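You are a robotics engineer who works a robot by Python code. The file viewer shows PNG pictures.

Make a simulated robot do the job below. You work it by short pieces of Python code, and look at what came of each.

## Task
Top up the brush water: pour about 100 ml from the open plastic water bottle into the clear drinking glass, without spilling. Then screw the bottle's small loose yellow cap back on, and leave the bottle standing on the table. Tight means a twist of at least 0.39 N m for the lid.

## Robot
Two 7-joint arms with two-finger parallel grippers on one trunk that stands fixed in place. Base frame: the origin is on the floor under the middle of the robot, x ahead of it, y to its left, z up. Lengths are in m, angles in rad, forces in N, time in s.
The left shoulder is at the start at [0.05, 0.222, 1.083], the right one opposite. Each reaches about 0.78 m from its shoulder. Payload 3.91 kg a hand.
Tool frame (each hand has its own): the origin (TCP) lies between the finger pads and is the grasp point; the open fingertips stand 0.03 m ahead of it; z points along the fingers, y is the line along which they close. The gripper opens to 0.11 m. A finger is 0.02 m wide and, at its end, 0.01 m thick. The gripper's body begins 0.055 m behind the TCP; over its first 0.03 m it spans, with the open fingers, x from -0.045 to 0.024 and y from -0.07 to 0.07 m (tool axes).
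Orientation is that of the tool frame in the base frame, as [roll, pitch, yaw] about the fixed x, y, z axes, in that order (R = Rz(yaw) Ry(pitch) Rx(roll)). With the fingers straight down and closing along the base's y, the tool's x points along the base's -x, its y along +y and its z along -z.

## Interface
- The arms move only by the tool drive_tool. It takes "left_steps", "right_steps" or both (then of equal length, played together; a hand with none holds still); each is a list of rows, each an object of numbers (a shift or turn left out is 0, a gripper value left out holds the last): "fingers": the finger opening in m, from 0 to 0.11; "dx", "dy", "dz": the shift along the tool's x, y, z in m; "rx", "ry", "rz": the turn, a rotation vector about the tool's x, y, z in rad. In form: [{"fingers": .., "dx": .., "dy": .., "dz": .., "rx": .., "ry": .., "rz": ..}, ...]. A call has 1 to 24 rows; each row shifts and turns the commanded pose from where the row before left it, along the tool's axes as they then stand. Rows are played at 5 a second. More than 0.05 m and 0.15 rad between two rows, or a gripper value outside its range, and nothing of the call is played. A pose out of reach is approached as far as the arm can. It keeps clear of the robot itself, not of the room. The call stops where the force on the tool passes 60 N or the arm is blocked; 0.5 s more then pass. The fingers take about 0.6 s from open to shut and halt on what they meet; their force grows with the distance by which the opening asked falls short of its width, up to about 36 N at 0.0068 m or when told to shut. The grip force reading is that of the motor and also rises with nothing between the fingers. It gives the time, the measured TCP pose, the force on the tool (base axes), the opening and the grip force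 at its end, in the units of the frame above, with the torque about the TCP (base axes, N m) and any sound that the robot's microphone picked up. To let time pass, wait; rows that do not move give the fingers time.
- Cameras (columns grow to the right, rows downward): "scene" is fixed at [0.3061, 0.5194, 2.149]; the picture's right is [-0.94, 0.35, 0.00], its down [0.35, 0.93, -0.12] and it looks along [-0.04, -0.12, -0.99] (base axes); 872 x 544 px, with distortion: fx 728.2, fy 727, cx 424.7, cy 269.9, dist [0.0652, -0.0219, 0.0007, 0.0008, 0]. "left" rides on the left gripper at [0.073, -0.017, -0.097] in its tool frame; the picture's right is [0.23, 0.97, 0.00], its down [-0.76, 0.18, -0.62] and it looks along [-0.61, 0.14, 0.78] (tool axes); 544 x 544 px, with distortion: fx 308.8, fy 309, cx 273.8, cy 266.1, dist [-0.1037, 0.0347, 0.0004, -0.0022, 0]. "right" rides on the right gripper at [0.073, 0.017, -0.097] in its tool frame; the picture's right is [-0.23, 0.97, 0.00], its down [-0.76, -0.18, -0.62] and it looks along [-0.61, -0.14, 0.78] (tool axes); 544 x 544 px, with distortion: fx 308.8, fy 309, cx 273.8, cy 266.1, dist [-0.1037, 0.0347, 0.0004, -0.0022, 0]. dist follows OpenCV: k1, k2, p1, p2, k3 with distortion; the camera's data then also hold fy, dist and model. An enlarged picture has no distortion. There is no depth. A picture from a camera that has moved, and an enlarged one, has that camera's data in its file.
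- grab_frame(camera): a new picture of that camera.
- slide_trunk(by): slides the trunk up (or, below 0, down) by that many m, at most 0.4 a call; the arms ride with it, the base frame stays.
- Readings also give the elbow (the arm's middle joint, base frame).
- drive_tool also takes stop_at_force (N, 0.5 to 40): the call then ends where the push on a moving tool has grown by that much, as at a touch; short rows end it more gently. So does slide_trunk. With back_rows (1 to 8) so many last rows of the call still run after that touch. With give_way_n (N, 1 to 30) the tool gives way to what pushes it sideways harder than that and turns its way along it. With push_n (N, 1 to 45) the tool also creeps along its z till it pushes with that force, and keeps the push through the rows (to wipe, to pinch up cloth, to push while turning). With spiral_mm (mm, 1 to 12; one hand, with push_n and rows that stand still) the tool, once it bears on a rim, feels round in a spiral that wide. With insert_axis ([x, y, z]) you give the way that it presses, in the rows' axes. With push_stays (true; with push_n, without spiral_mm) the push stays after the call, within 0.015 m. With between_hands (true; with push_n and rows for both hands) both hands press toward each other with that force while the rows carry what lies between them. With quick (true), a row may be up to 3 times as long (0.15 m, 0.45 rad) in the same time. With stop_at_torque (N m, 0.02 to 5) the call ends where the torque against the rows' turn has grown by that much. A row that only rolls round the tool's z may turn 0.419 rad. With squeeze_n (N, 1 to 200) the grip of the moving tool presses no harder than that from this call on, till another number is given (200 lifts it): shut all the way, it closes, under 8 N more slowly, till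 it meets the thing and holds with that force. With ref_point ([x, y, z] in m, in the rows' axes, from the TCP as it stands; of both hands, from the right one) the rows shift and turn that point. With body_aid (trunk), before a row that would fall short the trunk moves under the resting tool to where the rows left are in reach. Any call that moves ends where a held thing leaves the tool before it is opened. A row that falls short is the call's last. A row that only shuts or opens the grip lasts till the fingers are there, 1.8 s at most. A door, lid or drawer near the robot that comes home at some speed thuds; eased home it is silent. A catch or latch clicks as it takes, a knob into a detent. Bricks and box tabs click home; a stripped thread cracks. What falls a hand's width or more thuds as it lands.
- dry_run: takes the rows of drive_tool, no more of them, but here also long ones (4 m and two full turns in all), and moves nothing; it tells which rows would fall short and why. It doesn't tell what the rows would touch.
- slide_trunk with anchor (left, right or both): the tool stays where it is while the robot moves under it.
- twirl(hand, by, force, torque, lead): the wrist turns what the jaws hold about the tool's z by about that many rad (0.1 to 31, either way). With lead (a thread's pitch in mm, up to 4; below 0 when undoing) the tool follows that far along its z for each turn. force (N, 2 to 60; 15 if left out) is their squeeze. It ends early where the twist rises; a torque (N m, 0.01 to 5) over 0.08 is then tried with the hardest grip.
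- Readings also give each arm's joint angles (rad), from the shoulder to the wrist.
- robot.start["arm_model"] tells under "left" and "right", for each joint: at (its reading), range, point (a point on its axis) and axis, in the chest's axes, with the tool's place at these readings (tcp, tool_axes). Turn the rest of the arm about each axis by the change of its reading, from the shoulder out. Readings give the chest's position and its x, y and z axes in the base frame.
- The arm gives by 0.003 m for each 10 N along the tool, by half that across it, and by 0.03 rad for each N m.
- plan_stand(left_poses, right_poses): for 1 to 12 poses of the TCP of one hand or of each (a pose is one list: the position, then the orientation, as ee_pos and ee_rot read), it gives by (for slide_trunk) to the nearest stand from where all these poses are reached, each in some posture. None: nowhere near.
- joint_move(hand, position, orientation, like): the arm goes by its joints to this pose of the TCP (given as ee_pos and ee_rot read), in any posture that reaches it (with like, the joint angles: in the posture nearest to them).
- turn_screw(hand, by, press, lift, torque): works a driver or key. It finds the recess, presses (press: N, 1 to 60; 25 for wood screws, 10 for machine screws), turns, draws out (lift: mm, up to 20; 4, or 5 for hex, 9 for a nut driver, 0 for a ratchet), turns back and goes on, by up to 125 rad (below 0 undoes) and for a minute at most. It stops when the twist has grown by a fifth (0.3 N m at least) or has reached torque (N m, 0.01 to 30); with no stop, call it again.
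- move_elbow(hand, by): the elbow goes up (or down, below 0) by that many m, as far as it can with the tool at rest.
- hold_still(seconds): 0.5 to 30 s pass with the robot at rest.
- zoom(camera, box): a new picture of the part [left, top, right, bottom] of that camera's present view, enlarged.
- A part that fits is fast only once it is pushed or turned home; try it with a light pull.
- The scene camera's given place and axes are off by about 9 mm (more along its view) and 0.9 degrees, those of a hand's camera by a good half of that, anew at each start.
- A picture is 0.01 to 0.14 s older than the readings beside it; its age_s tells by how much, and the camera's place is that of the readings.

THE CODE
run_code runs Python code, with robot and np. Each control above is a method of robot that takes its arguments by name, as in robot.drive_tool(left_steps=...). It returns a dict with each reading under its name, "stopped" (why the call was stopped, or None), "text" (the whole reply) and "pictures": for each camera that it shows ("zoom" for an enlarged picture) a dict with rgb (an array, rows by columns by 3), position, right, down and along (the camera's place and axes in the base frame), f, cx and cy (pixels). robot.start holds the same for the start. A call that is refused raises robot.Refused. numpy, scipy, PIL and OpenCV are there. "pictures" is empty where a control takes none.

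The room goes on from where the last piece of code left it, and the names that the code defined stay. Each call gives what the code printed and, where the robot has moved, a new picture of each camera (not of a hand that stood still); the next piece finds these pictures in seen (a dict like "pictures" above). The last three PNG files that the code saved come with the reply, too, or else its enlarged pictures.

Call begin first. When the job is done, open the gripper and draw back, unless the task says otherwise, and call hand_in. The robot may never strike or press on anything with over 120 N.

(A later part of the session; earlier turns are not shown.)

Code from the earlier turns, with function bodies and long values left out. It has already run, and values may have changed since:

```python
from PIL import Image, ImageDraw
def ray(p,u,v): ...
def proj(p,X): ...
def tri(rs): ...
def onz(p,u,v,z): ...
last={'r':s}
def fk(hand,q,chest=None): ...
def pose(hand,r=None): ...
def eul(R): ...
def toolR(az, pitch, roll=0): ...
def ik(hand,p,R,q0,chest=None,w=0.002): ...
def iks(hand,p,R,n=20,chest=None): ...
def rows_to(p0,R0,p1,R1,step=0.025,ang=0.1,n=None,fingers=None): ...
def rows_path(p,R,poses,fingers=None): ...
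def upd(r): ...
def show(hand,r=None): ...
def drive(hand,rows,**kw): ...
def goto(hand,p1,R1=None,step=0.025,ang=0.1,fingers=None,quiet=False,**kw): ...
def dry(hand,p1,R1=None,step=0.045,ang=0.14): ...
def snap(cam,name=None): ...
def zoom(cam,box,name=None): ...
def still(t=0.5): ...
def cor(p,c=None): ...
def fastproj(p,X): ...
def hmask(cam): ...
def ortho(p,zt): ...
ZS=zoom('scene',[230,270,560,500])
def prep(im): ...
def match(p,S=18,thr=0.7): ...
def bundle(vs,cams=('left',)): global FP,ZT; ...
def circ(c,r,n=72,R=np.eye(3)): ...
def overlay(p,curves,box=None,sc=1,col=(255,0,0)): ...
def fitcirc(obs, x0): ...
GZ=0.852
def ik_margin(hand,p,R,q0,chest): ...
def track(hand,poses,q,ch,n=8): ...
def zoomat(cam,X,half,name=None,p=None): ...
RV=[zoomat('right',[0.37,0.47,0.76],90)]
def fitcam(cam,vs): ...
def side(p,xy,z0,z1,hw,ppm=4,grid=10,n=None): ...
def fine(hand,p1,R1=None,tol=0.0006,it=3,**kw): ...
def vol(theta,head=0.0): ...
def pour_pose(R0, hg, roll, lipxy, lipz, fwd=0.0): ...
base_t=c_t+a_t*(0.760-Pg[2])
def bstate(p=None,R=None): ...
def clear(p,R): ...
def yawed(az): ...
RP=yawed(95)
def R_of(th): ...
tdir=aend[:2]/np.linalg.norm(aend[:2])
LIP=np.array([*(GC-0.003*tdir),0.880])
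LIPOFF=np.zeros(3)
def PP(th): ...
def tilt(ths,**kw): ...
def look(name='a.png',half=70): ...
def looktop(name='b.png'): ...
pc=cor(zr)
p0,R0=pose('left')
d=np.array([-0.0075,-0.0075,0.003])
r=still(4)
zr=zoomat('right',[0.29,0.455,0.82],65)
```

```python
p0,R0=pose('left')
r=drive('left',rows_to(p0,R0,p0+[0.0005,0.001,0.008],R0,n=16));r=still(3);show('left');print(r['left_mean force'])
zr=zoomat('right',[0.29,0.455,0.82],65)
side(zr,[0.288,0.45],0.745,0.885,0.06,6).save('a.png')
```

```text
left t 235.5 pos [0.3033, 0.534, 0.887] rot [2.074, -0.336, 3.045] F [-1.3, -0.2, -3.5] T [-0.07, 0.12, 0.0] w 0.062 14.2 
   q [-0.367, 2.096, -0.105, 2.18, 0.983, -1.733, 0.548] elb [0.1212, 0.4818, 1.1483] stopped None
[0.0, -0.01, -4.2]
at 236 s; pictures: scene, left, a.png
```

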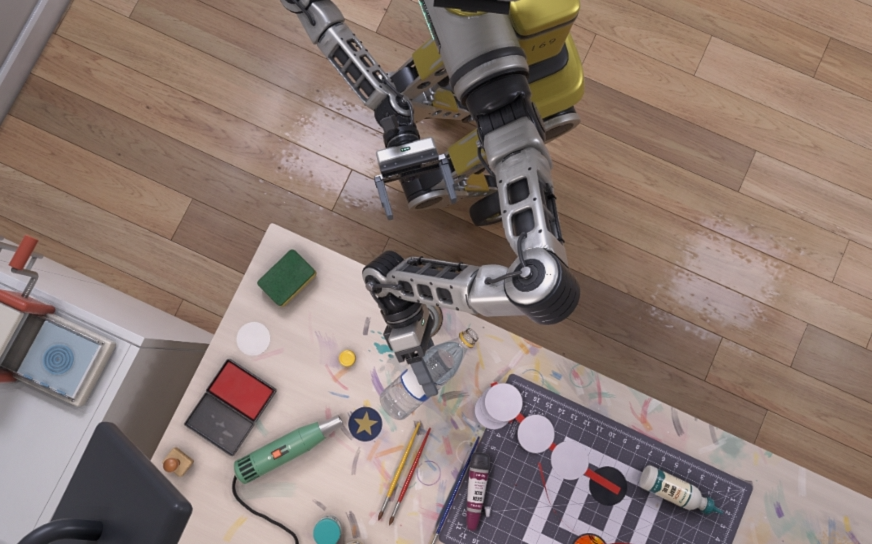

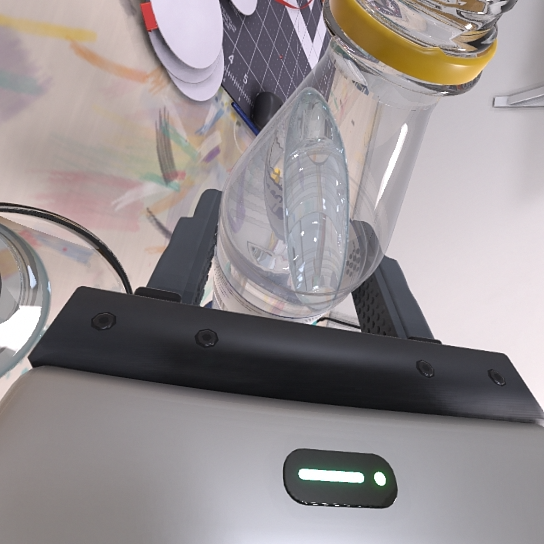

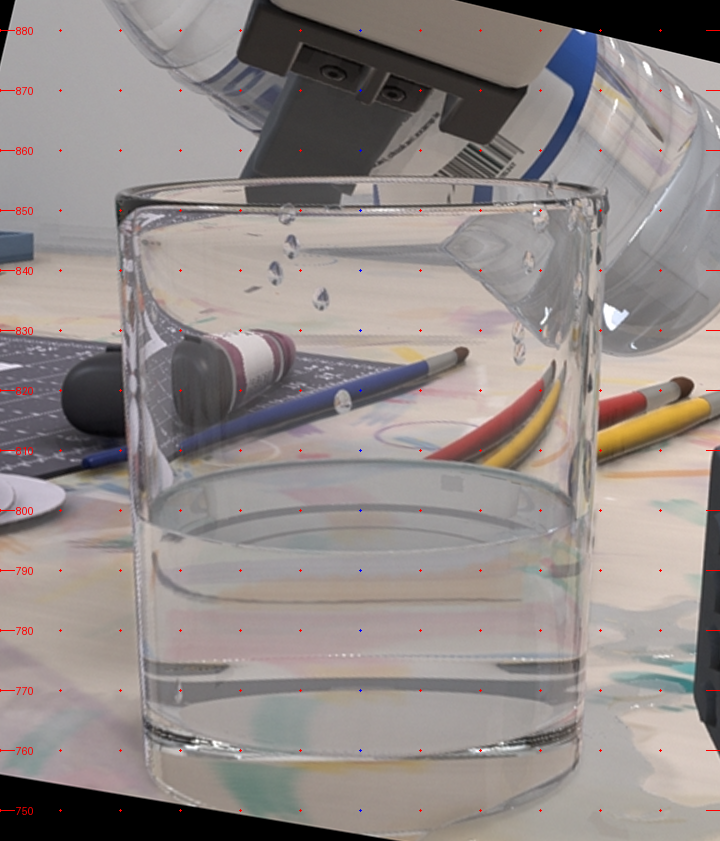

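```python
p0,R0=pose('left')
goto('left',p0+[0,0,0.055],R0,step=0.005)
goto('left',[0.37,0.56,0.955],R_of(0),step=0.006,ang=0.04)
r=still(10);print(r['left_mean force'])
zs=zoomat('scene',[0.30,0.47,0.80],50,'a.png')
zr=zoomat('right',[0.31,0.46,0.80],70,'b.png')
```

```text
left t 238.2 pos [0.3027, 0.5346, 0.9402] rot [2.074, -0.335, 3.045] F [0.3, -0.3, -3.6] T [-0.07, 0.1, -0.03] w 0.062 14.3 
   q [-0.152, 2.154, -0.154, 2.196, 1.072, -1.751, 0.415] elb [0.0912, 0.4728, 1.1738] stopped None
left t 245.3 pos [0.3717, 0.5614, 0.9546] rot [-3.139, -1.099, 1.657] F [0.9, 0.3, -4.9] T [-0.02, -0.03, -0.02] w 0.0619 13.2 
   q [-0.403, 2.299, 0.002, 1.887, 1.182, -1.583, -0.88] elb [0.1458, 0.4445, 1.1938] stopped None
[0.1, 0.11, -4.11]
at 255 s; pictures: scene, left, a.png, b.png
```

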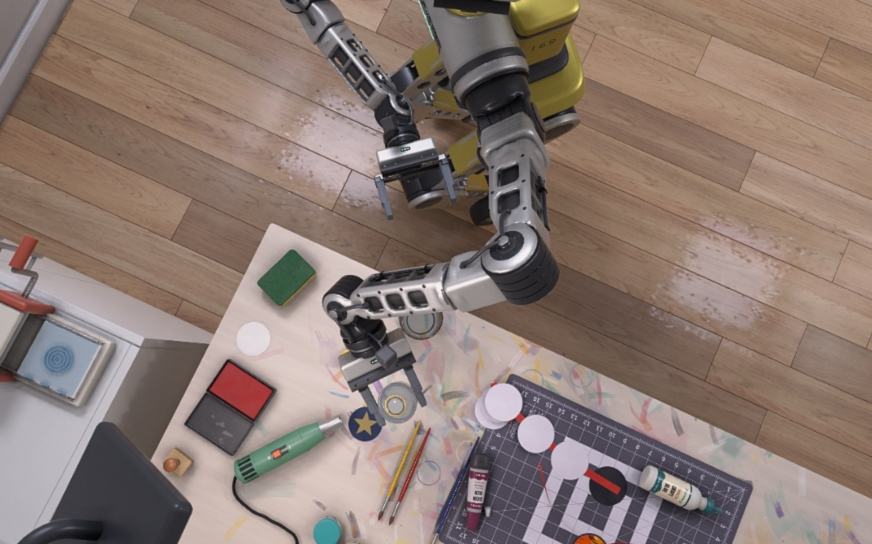

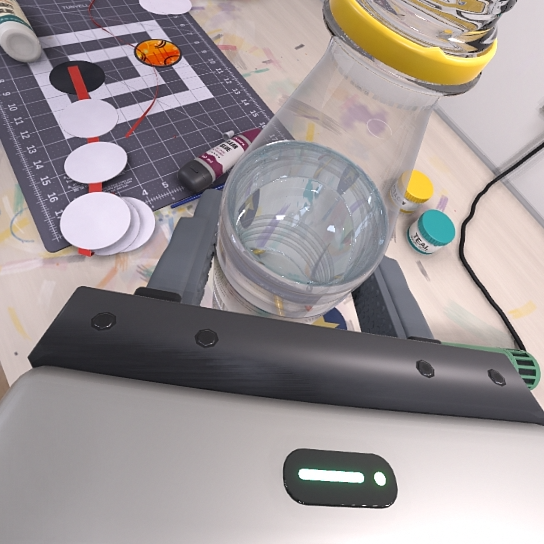

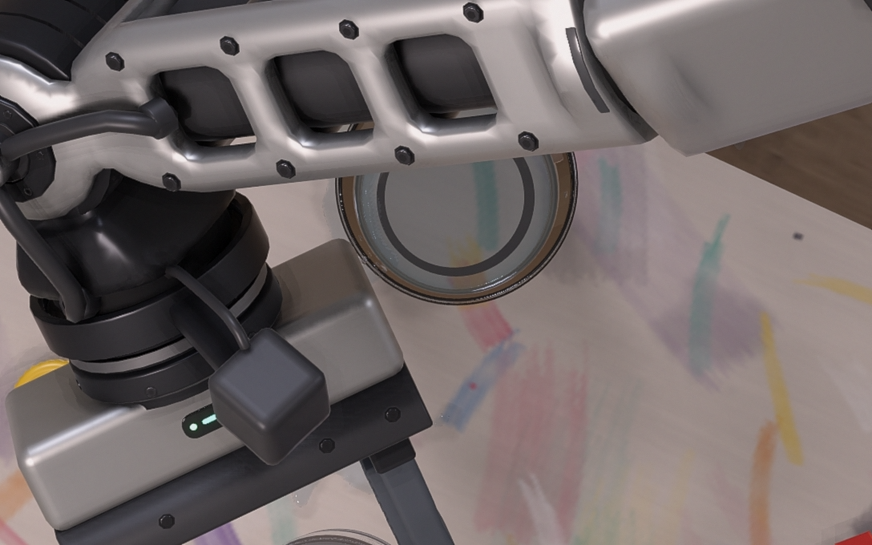

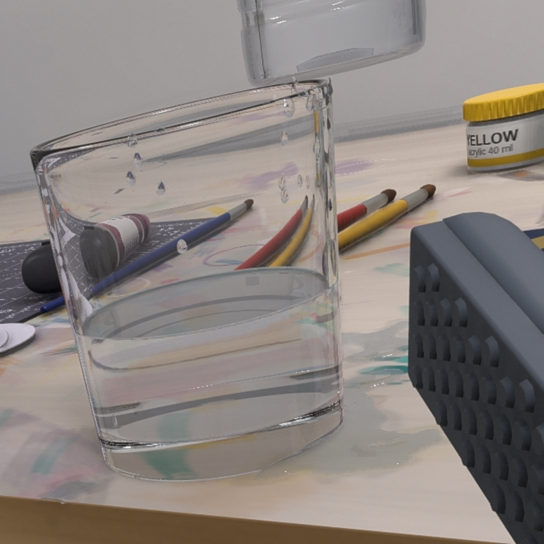

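```python
G,e=fitcirc([(zs,[(335,183),(578,183),(456,305),(370,269),(543,269)]),(zr,[(30,153),(332,83)])],[.286,.443,.852,.0398]);print(G,e)
print(onz(cor(zs),456.5,183.5,0.852))
GC=onz(cor(zs),456.5,183.5,0.852)[:2]
rim=circ([*GC,GZ],0.0398,90)
BOX=[((-0.047,-0.07,-0.12),(0.026,0.07,-0.053)),((0.05,-0.04,-0.122),(0.098,0.006,-0.072)),((-0.012,-0.052,-0.055),(0.012,0.052,0.03)),((-0.045,-0.045,-0.24),(0.045,0.045,-0.12))]
def hclear(p,R,pts=None):
    q=((rim if pts is None else pts)-p)@R
    return min(np.linalg.norm(np.maximum(0,np.maximum(np.array(a)-q,q-np.array(b))),axis=1).min() for a,b in BOX)
def setup(az):
    global RP,tdir,LIP
    RP=yawed(az);_,_,aend=bstate(np.zeros(3),R_of(80));tdir=aend[:2]/np.linalg.norm(aend[:2])
    LIP=np.array([*(GC-0.003*tdir),0.880])
def PP(th):
    if th>=56:
        R=R_of(th);_,lip,_=bstate(np.zeros(3),R);p=LIP+LIPOFF-lip
        while clear(p-LIPOFF,R)[0]<0.011 or clear(p,R)[1]<0.042: p=p+[0,0,0.0003]
        return p,R
    p2,_=PP(56);w=(56-th)/56
    return p2+np.array([*(-tdir*0.01*min(1,2*w)),(0.93-p2[2])*min(1,w*2)]),R_of(th)
print('nozzle',tri([ray(cor(ZS),304,358),ray(cor(RV[-2]),373,76)]))
ch=last['r']['chest position']
for az in(75,85,95,105):
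    setup(az);print('az',az)
    for th in(0,40,56,70,84):
        p,R=PP(th);q,e,m=ik_margin('left',p,R,np.array([-0.5,2.2,0,2,1.1,-1.7,0.2]),ch)
        print('  ',th,p,'base',(p+R@base_t).round(3),np.round(clear(p,R),3),round(hclear(p,R),3),round(e,4),round(m,2))
```

```text
[0.2852 0.4444 0.8534 0.0399] 1.296997817356327
[0.2842 0.445  0.852 ]
nozzle (array([0.4863, 0.5676, 0.7853]), [0.0015, 0.0015])
az 75
   0 [0.392  0.4436 0.93  ] base [0.393 0.448 0.823] [0.037 0.063] 0.062 0.0 0.29
   40 [0.3877 0.4428 0.9128] base [0.456 0.442 0.83 ] [0.055 0.049] 0.034 0.0 0.3
   56 [0.3821 0.4418 0.8899] base [0.47  0.447 0.829] [0.03  0.042] 0.022 0.0 0.29
   70 [0.3909 0.4514 0.8706] base [0.49  0.466 0.832] [0.015 0.042] 0.028 0.0 0.31
   84 [0.3921 0.4637 0.8831] base [0.496 0.49  0.87 ] [0.016 0.078] 0.017 0.0 0.34
az 85
   0 [0.3906 0.4623 0.93  ] base [0.391 0.467 0.823] [0.037 0.063] 0.062 0.0 0.26
   40 [0.3866 0.4608 0.9128] base [0.454 0.472 0.83 ] [0.055 0.049] 0.034 0.0 0.27
   56 [0.3812 0.4589 0.8899] base [0.467 0.479 0.829] [0.03  0.042] 0.022 0.0 0.27
   70 [0.3882 0.4698 0.8706] base [0.484 0.501 0.832] [0.015 0.042] 0.028 0.0 0.28
   84 [0.3872 0.4821 0.8831] base [0.484 0.526 0.87 ] [0.016 0.078] 0.017 0.0 0.31
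az 95
   0 [0.386  0.4805 0.93  ] base [0.386 0.485 0.823] [0.037 0.063] 0.062 0.0 0.23
   40 [0.3823 0.4783 0.9128] base [0.447 0.501 0.83 ] [0.055 0.049] 0.034 0.0 0.24
   56 [0.3773 0.4755 0.8899] base [0.458 0.511 0.829] [0.03  0.042] 0.022 0.0 0.24
   70 [0.3823 0.4875 0.8706] base [0.471 0.535 0.832] [0.015 0.042] 0.028 0.0 0.26
   84 [0.3792 0.4995 0.8831] base [0.467 0.56  0.87 ] [0.016 0.078] 0.017 0.0 0.28
az 105
   0 [0.3783 0.4976 0.93  ] base [0.377 0.502 0.823] [0.037 0.063] 0.062 0.0 0.21
   40 [0.375  0.4949 0.9128] base [0.435 0.529 0.83 ] [0.055 0.049] 0.034 0.0 0.21
   56 [0.3706 0.4912 0.8899] base [0.444 0.54  0.829] [0.03  0.042] 0.022 0.0 0.22
   70 [0.3734 0.5039 0.8706] base [0.452 0.566 0.832] [0.015 0.042] 0.028 0.0 0.24
   84 [0.3683 0.5151 0.8831] base [0.445 0.59  0.87 ] [0.016 0.078] 0.017 0.0 0.26
at 255 s; pictures: none, as the robot has not moved
```

```python
setup(85)
goto('right',[0.225,0.22,0.825],toolR(78,-17,0));still()
GB=zoomat('right',[*GC,0.81],55);side(GB,GC,0.75,0.865,0.055,7).save('c.png')
p0,R0=pose('left')
print(robot.dry_run(left_steps=rows_path(p0,R0,[PP(t) for t in range(0,89,4)]))['text'])
goto('left',PP(0)[0]+[0,0,0.02],PP(0)[1],step=0.006,ang=0.03)
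goto('left',*PP(0),step=0.005,ang=0.03)
tilt(list(np.linspace(0,45,24)[1:]),stop_at_force=3);r=still(2);show('left');print(bstate(),r['left_mean force'])
look(half=85);looktop();
```

```text
right t 256.6 pos [0.2245, 0.2206, 0.8252] rot [0.014, -1.281, -1.791] F [0.1, 0.3, 0.2] T [0.0, -0.01, 0.01] w 0.1098 0.0 
   q [0.817, 0.103, -1.862, 1.833, -1.471, -0.639, -0.979] elb [0.2653, -0.2353, 0.8097] stopped None
every row is in reach
left t 260.8 pos [0.3872, 0.4608, 0.9496] rot [3.141, -1.098, 1.479] F [0.2, 0.5, -3.6] T [-0.04, 0.0, 0.01] w 0.0619 14.0 
   q [-0.518, 2.372, 0.253, 2.082, 1.213, -1.691, -0.75] elb [0.174, 0.4239, 1.1972] stopped None
left t 262.1 pos [0.392, 0.4621, 0.9305] rot [-3.14, -1.1, 1.479] F [-0.5, -0.5, -3.7] T [-0.05, 0.03, -0.02] w 0.0619 14.1 
   q [-0.581, 2.377, 0.253, 2.07, 1.19, -1.672, -0.707] elb [0.1881, 0.4246, 1.1906] stopped None
left t 269.2 pos [0.3858, 0.4618, 0.9063] rot [2.151, -0.592, 2.699] F [0.1, 0.0, -4.1] T [-0.05, 0.11, 0.0] w 0.0621 13.9 
   q [-0.689, 2.271, 0.344, 2.091, 1.093, -1.758, 0.213] elb [0.1884, 0.4471, 1.1575] stopped None
(np.float64(45.162347314758314), array([0.3019, 0.4564, 0.9715]), array([-0.704 , -0.0849,  0.7051])) [0.04, 0.01, -4.08]
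at 269 s; pictures: scene, right, left, c.png, a.png, b.png
```

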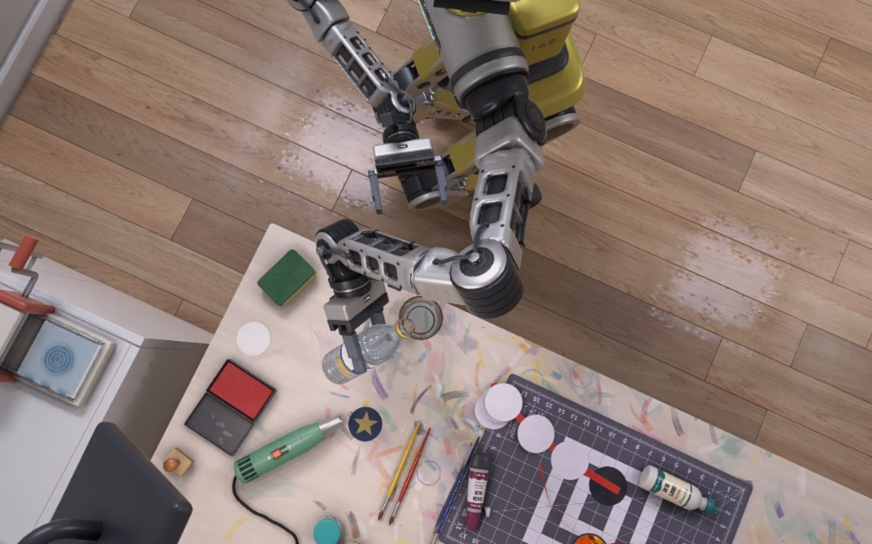

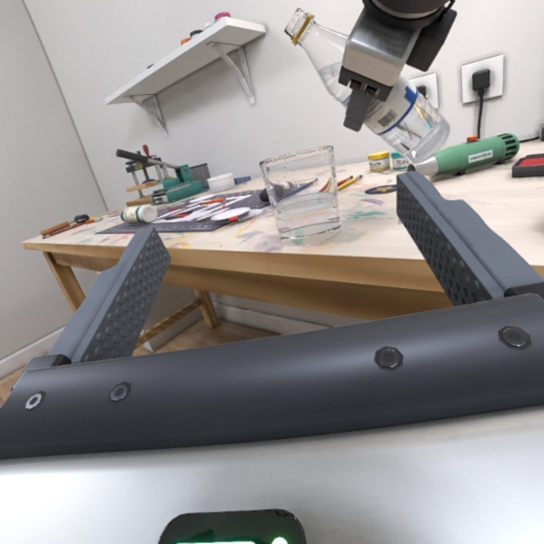

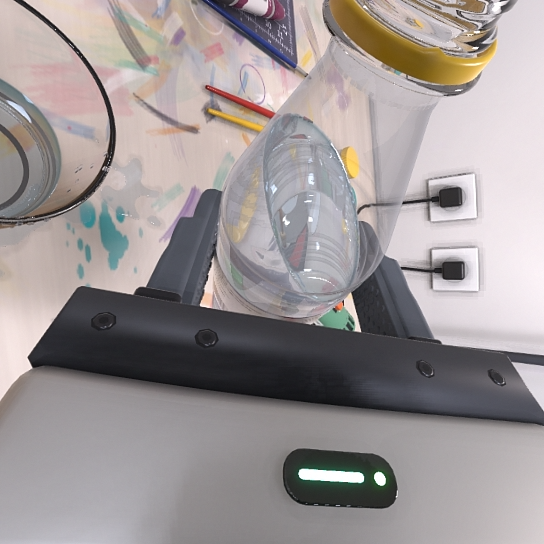

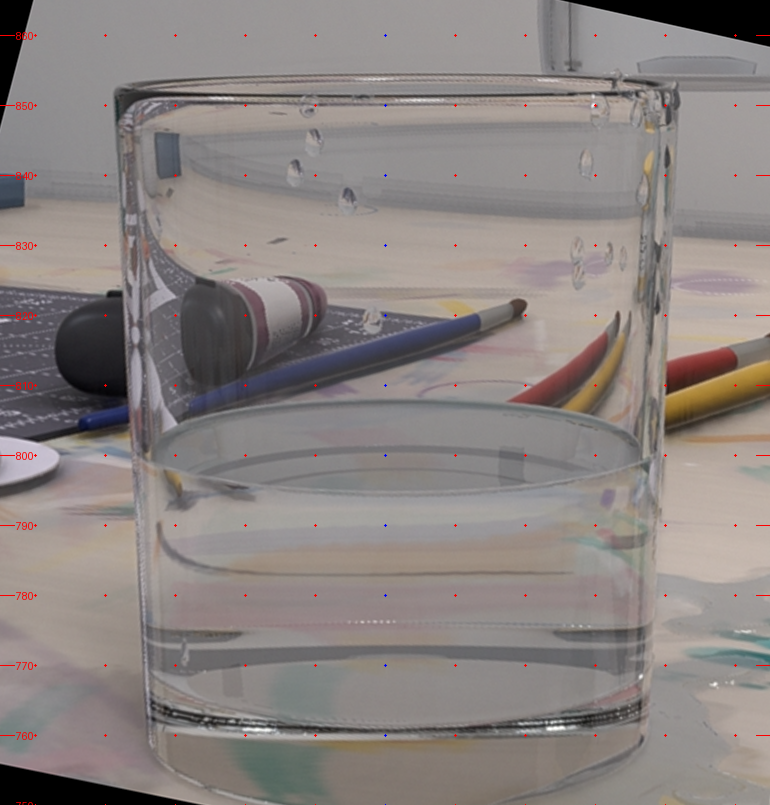

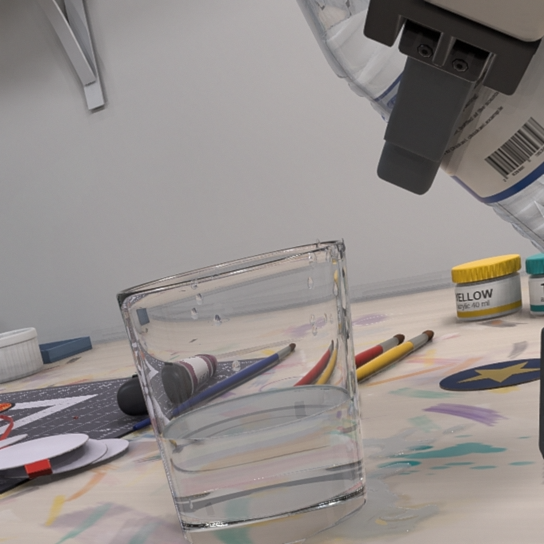

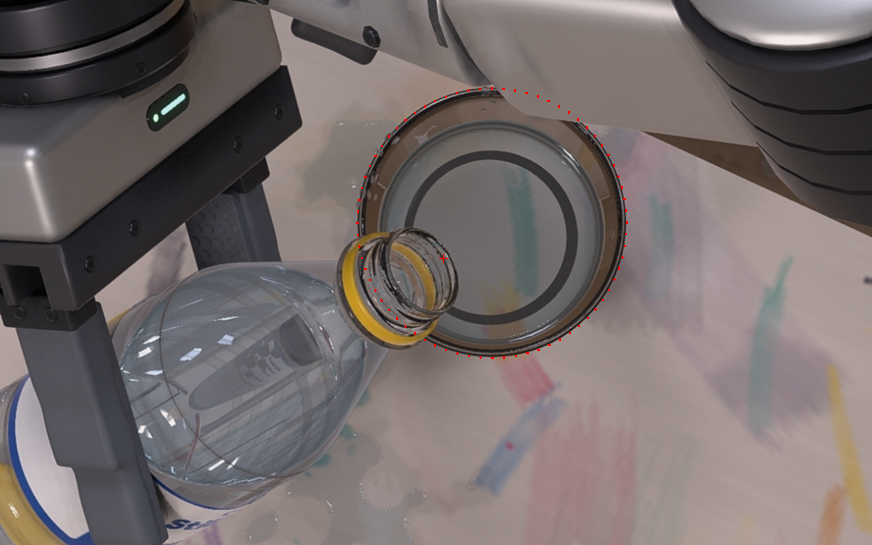

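```python
tilt(list(np.linspace(45,70,25)[1:]),stop_at_force=3);r=still(25);show('left');print(bstate(),r['left_mean force']);W0=r['left_mean force'][2]
look(half=70);looktop();
```

```text
left t 299.5 pos [0.3875, 0.4683, 0.8709] rot [2.043, -0.151, 2.975] F [-0.5, -0.5, -4.4] T [-0.05, 0.1, -0.02] w 0.0621 14.6 
   q [-0.815, 2.258, 0.356, 2.054, 1.025, -1.733, 0.782] elb [0.2039, 0.4445, 1.1417] stopped None
(np.float64(70.13141403512958), array([0.2863, 0.4443, 0.8939]), array([-0.9048, -0.2565,  0.3399])) [-0.06, 0.05, -4.11]
at 300 s; pictures: scene, left, a.png, b.png
```

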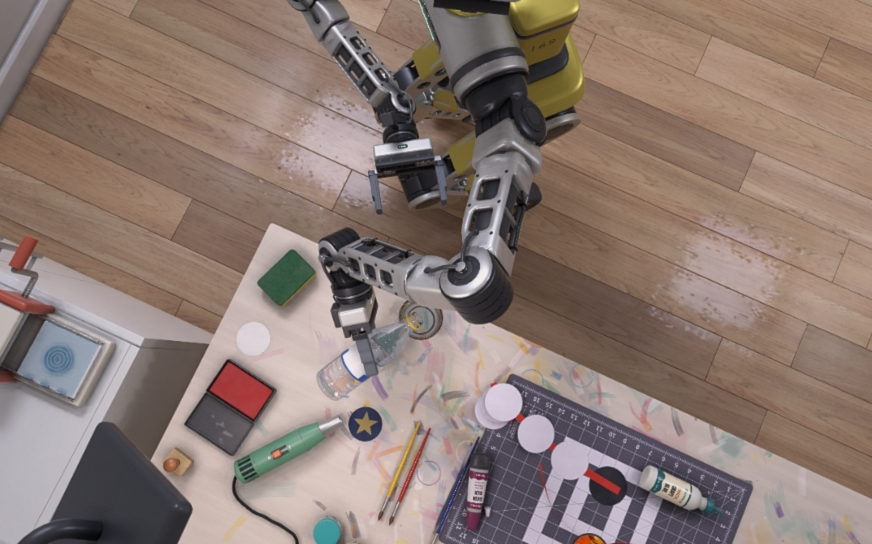

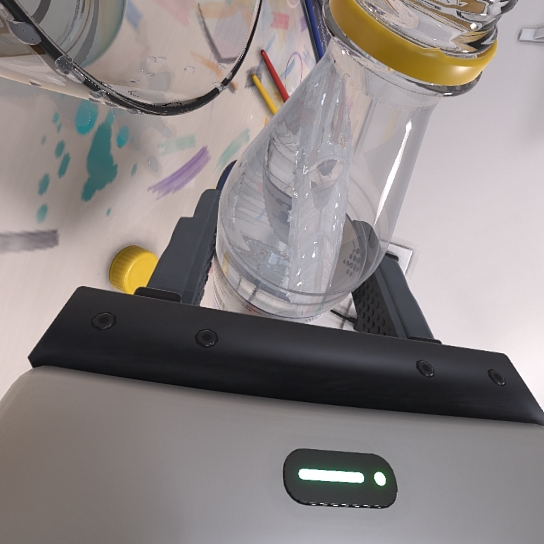

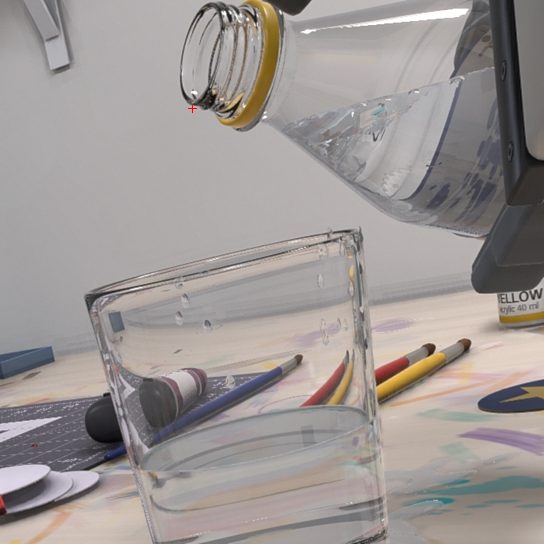

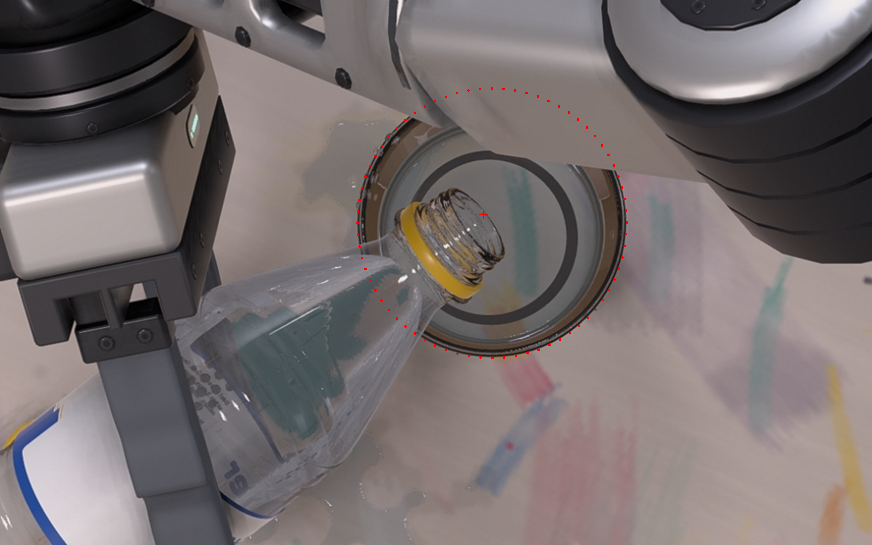

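```python
W0=4.10
tilt(list(np.linspace(70,79.5,17)[1:]))
z1=zoomat('right',[GC[0]+0.015,GC[1],0.835],70)
print(bstate())
for i in range(2):
    r=still(3);print(r['t'],r['left_mean force'],'out ml',round((W0+r['left_mean force'][2])/9.81*1000))
z2=zoomat('right',[GC[0]+0.015,GC[1],0.835],70)
Image.fromarray(np.hstack([z1['rgb'],z2['rgb']])).save('a.png')
side(z2,GC,0.75,0.895,0.055,6).save('b.png')
```

```text
(np.float64(79.52308485186335), array([0.2881, 0.4469, 0.8792]), array([-0.9247, -0.3343,  0.1818]))
306.2 [0.08, -0.13, -4.09] out ml 1
309.2 [0.09, -0.01, -3.92] out ml 18
at 309 s; pictures: scene, left, a.png, b.png
```

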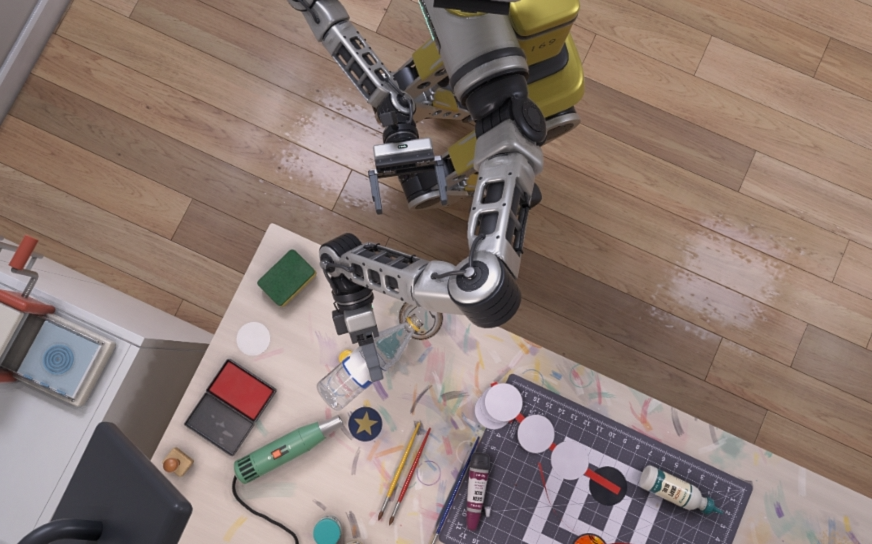

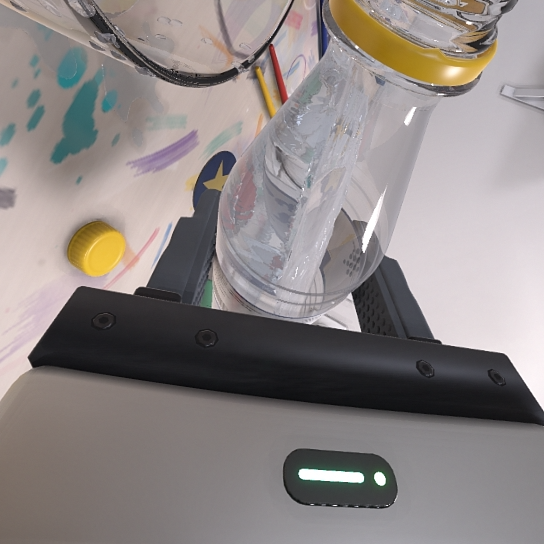

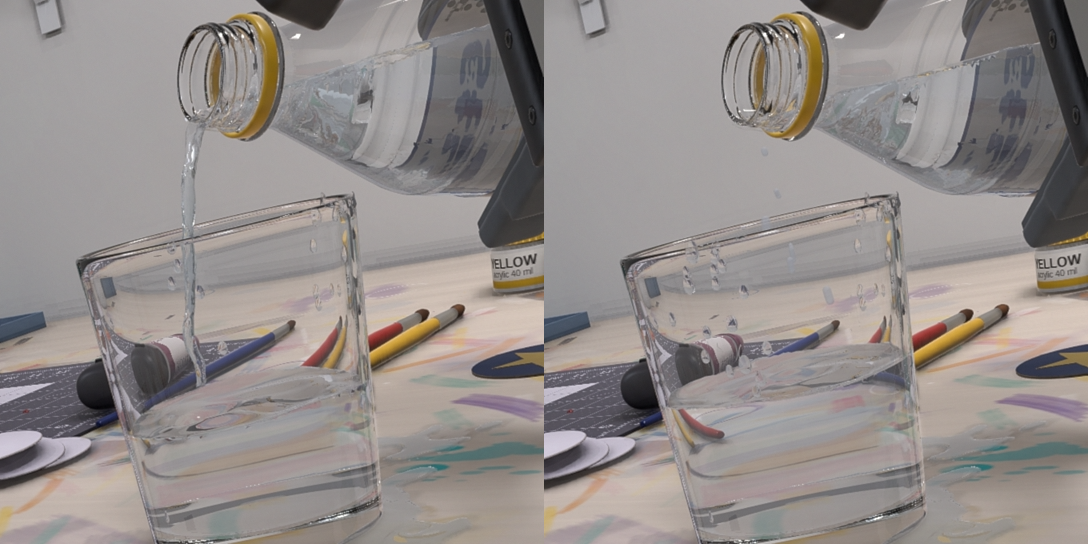

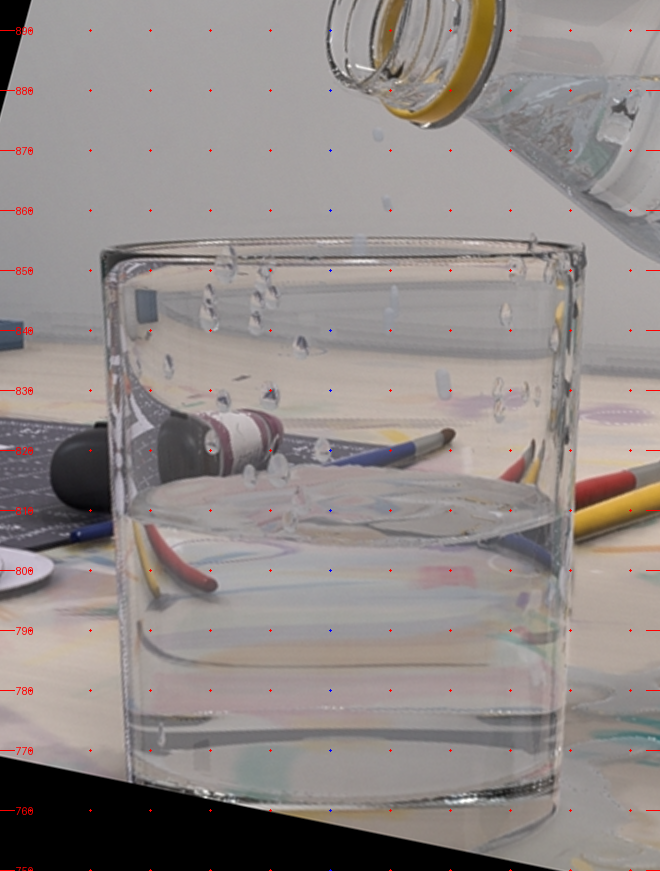

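```python
r=still(10);print(r['t'],r['left_mean force'],'out ml',round((W0+r['left_mean force'][2])/9.81*1000),bstate())
z2=zoomat('right',[*GC,0.815],55)
side(z2,GC,0.75,0.865,0.055,7).save('b.png')
```

```text
322.6 [-0.06, -0.08, -3.9] out ml 20 (np.float64(79.57007405266569), array([0.2882, 0.4467, 0.8792]), array([-0.9241, -0.3366,  0.181 ]))
at 323 s; pictures: scene, b.png
```

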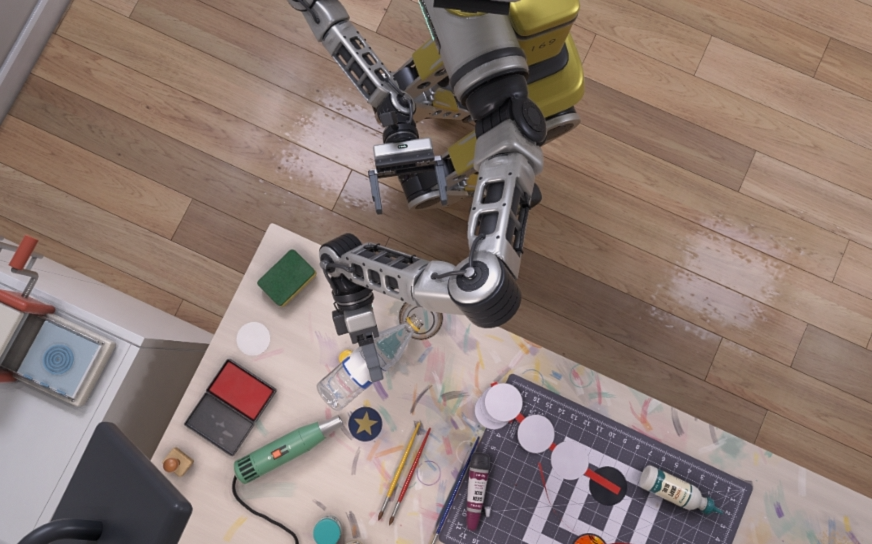

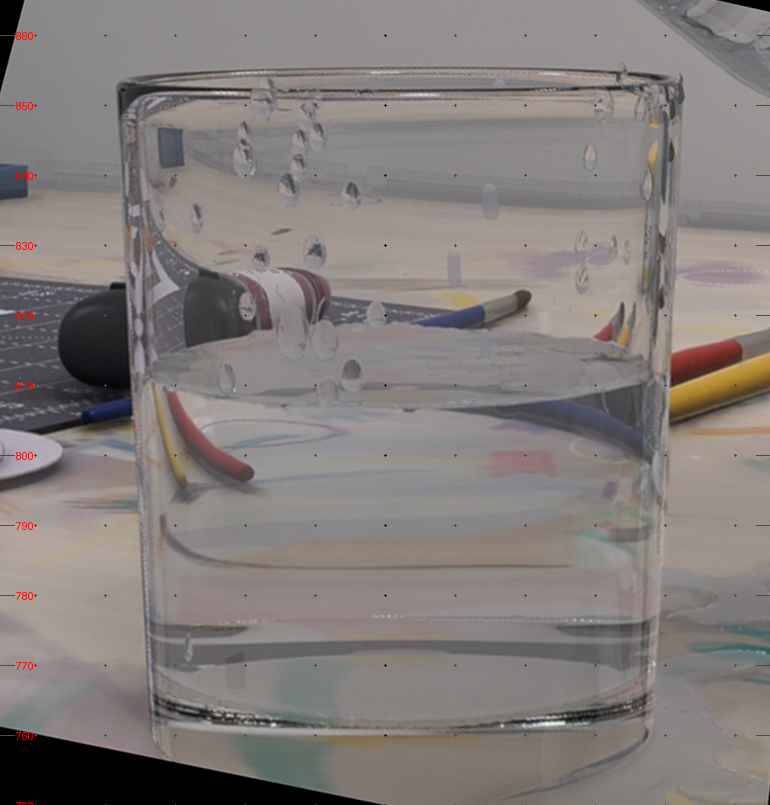

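```python
tilt(list(np.linspace(79.6,81.8,9)[1:]));print(bstate())
z1=zoomat('right',[GC[0]+0.015,GC[1],0.835],70)
r=still(4);print(r['left_mean force'],bstate()[0])
z2=zoomat('right',[GC[0]+0.015,GC[1],0.835],70)
tilt(list(np.linspace(81.8,71,9)[1:]))
r=still(20);print(r['t'],r['left_mean force'],'out ml',round((W0+r['left_mean force'][2])/9.81*1000),bstate())
Image.fromarray(np.hstack([z1['rgb'],z2['rgb']])).save('a.png')
z2=zoomat('right',[*GC,0.815],55)
side(z2,GC,0.75,0.865,0.055,7).save('b.png');looktop('c.png');
```

```text
(np.float64(81.7892368422104), array([0.2866, 0.4472, 0.8808]), array([-0.9271, -0.3465,  0.1428]))
[-0.03, 0.0, -3.41] 81.7892368422104
352.6 [0.02, 0.01, -3.49] out ml 62 (np.float64(70.9671425006305), array([0.2866, 0.4459, 0.8887]), array([-0.9075, -0.2647,  0.3261]))
at 353 s; pictures: scene, left, a.png, b.png, c.png
```

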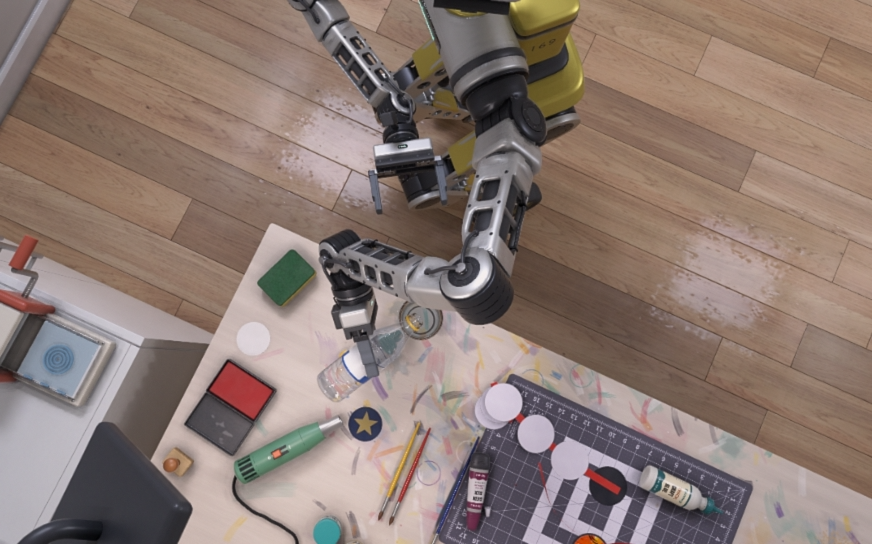

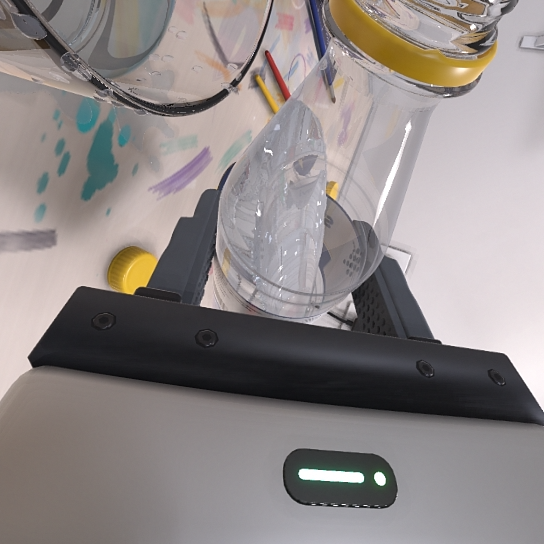

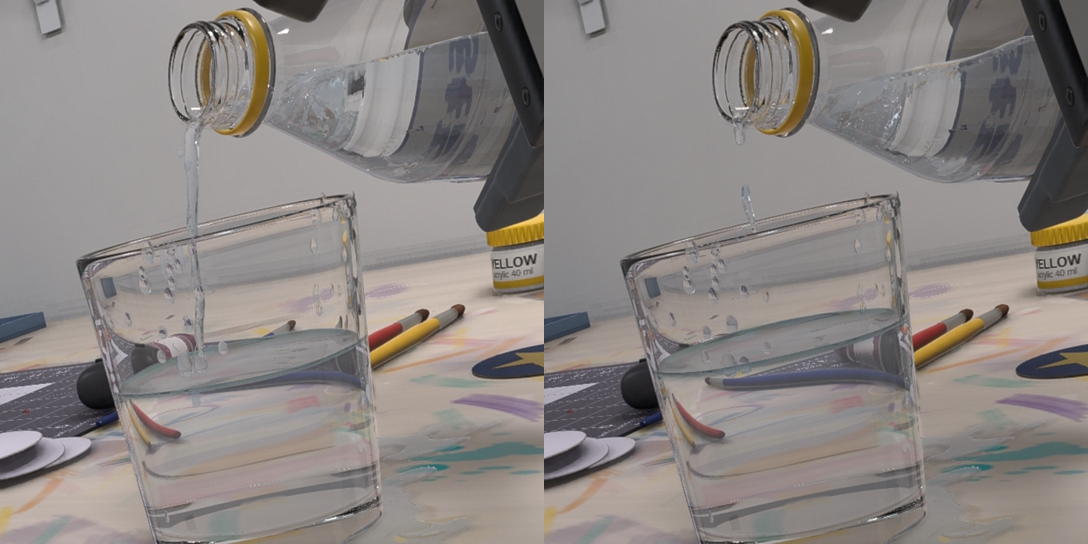

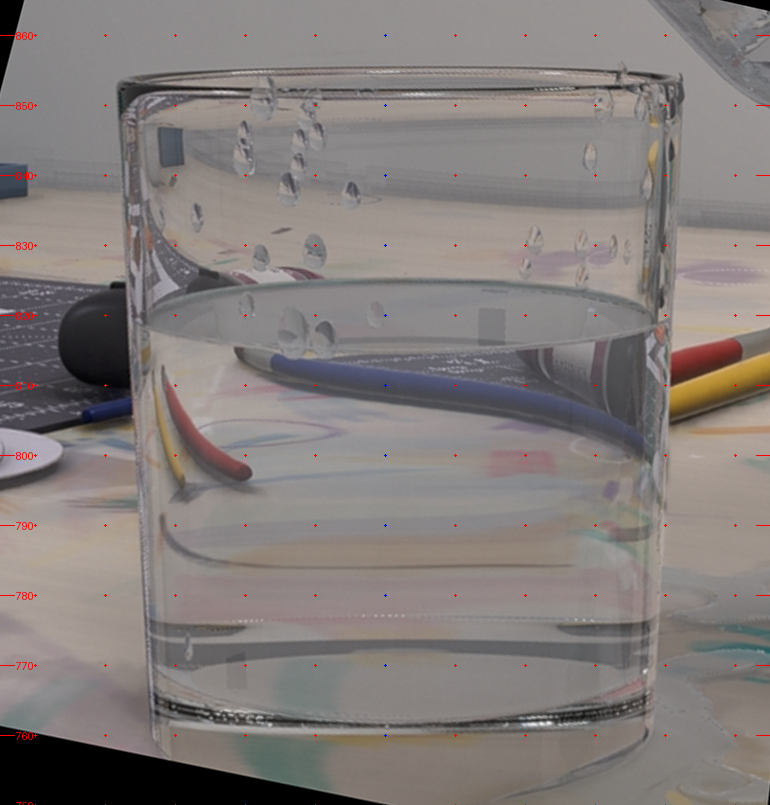

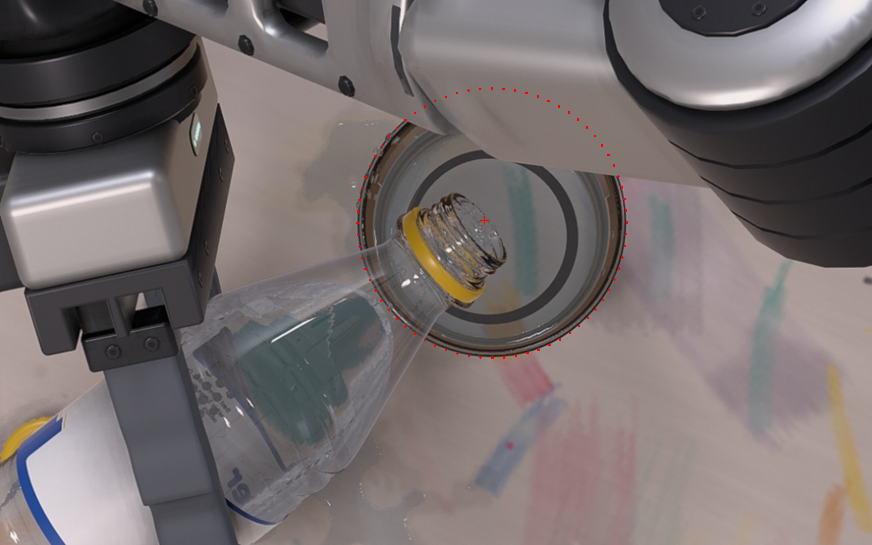

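```python
tilt(list(np.linspace(71,80,10)[1:])+list(np.linspace(80,83.2,9)[1:]));print(bstate())
z1=zoomat('right',[GC[0]+0.015,GC[1],0.835],70)
r=still(4);print(r['left_mean force'],bstate()[0])
z2=zoomat('right',[GC[0]+0.015,GC[1],0.835],70)
tilt(list(np.linspace(83.2,72,9)[1:]))
r=still(20);print(r['t'],r['left_mean force'],'out ml',round((W0+r['left_mean force'][2])/9.81*1000),bstate())
Image.fromarray(np.hstack([z1['rgb'],z2['rgb']])).save('a.png')
z2=zoomat('right',[*GC,0.815],55)
side(z2,GC,0.75,0.865,0.055,7).save('b.png');looktop('c.png');
```

```text
(np.float64(83.2776191798323), array([0.2869, 0.446 , 0.8804]), array([-0.9232, -0.366 ,  0.1171]))
[-0.03, -0.17, -3.38] 83.34200295231761
382.9 [0.03, -0.04, -3.17] out ml 95 (np.float64(71.79352996021716), array([0.2868, 0.4464, 0.8884]), array([-0.9103, -0.2717,  0.3124]))
at 383 s; pictures: scene, a.png, b.png, c.png
```

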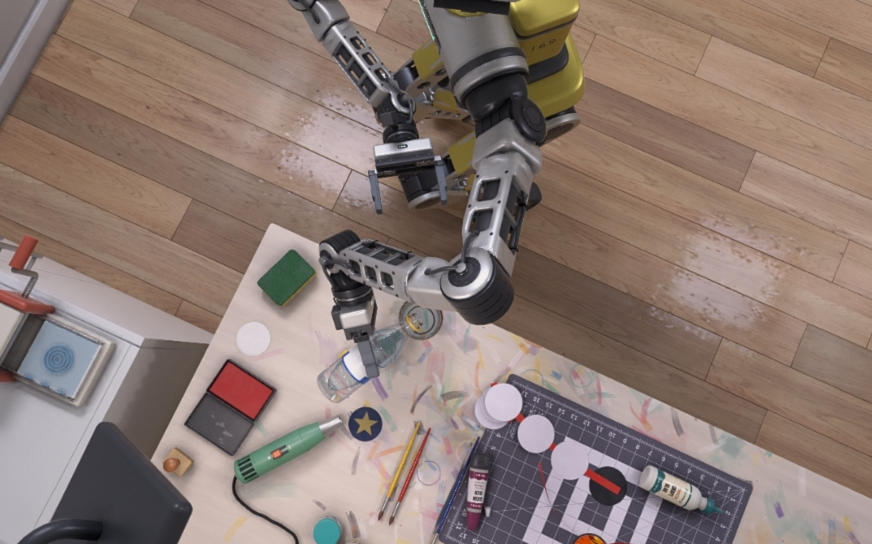

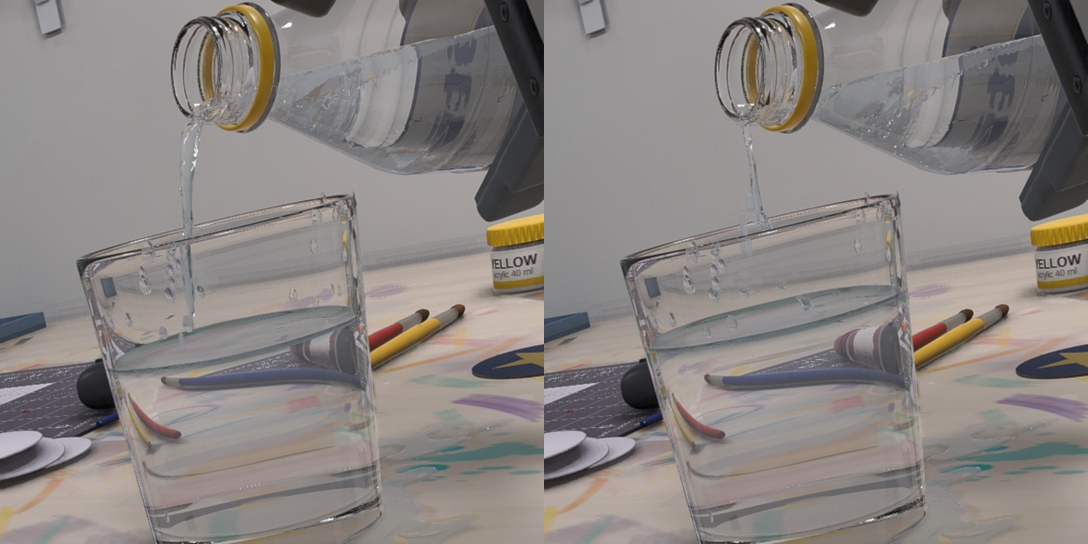

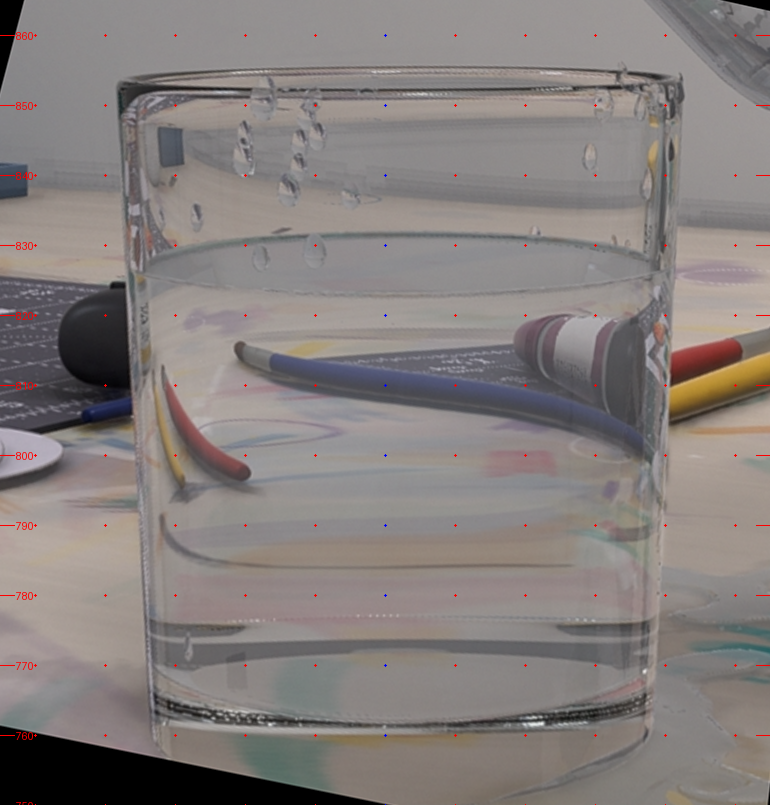

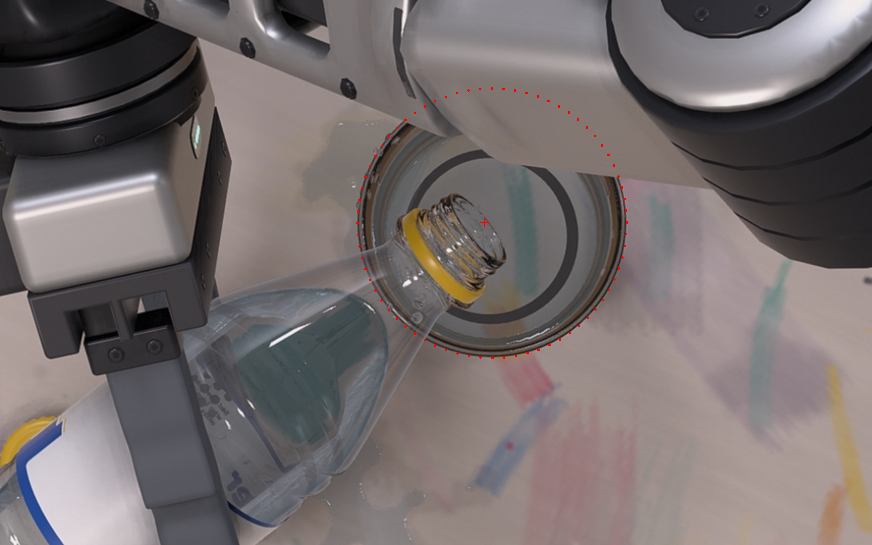

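```python
tilt(list(np.linspace(72,0,37)[1:]));show('left')
goto('right',[0.36,0.0,0.84],toolR(85,-12,0))
B1=np.array([0.395,0.338])
RS=yawed(62)
def at_bottle(xy,R,z=0.760): return np.array([*xy,z])-R@base_t
pS=at_bottle(B1,RS);print(pS)
dry('left',pS+[0,0,0.04],RS);dry('left',pS,RS)
r=still(15);print(r['left_mean force'])
zoomat('scene',[0.36,0.42,0.78],70,'a.png');
```

```text
left t 390.8 pos [0.3892, 0.462, 0.9277] rot [3.131, -1.101, 1.49] F [0.7, 0.2, -3.5] T [0.02, 0.0, 0.0] w 0.0621 13.5 
   q [-0.586, 2.377, 0.255, 2.077, 1.185, -1.676, -0.695] elb [0.1883, 0.4265, 1.1883] stopped None
right t 393.4 pos [0.359, -0.0006, 0.8369] rot [-0.006, -1.356, -1.646] F [-0.3, 0.5, 0.1] T [0.01, -0.02, 0.0] w 0.1098 0.0 
   q [1.415, 0.721, -2.194, 1.913, -2.147, -0.843, 0.133] elb [0.2796, -0.4044, 0.9728] stopped None
[0.3927 0.3338 0.8675]
every row is in reach
every row is in reach
[0.07, -0.04, -3.2]
at 408 s; pictures: scene, right, left, a.png
```

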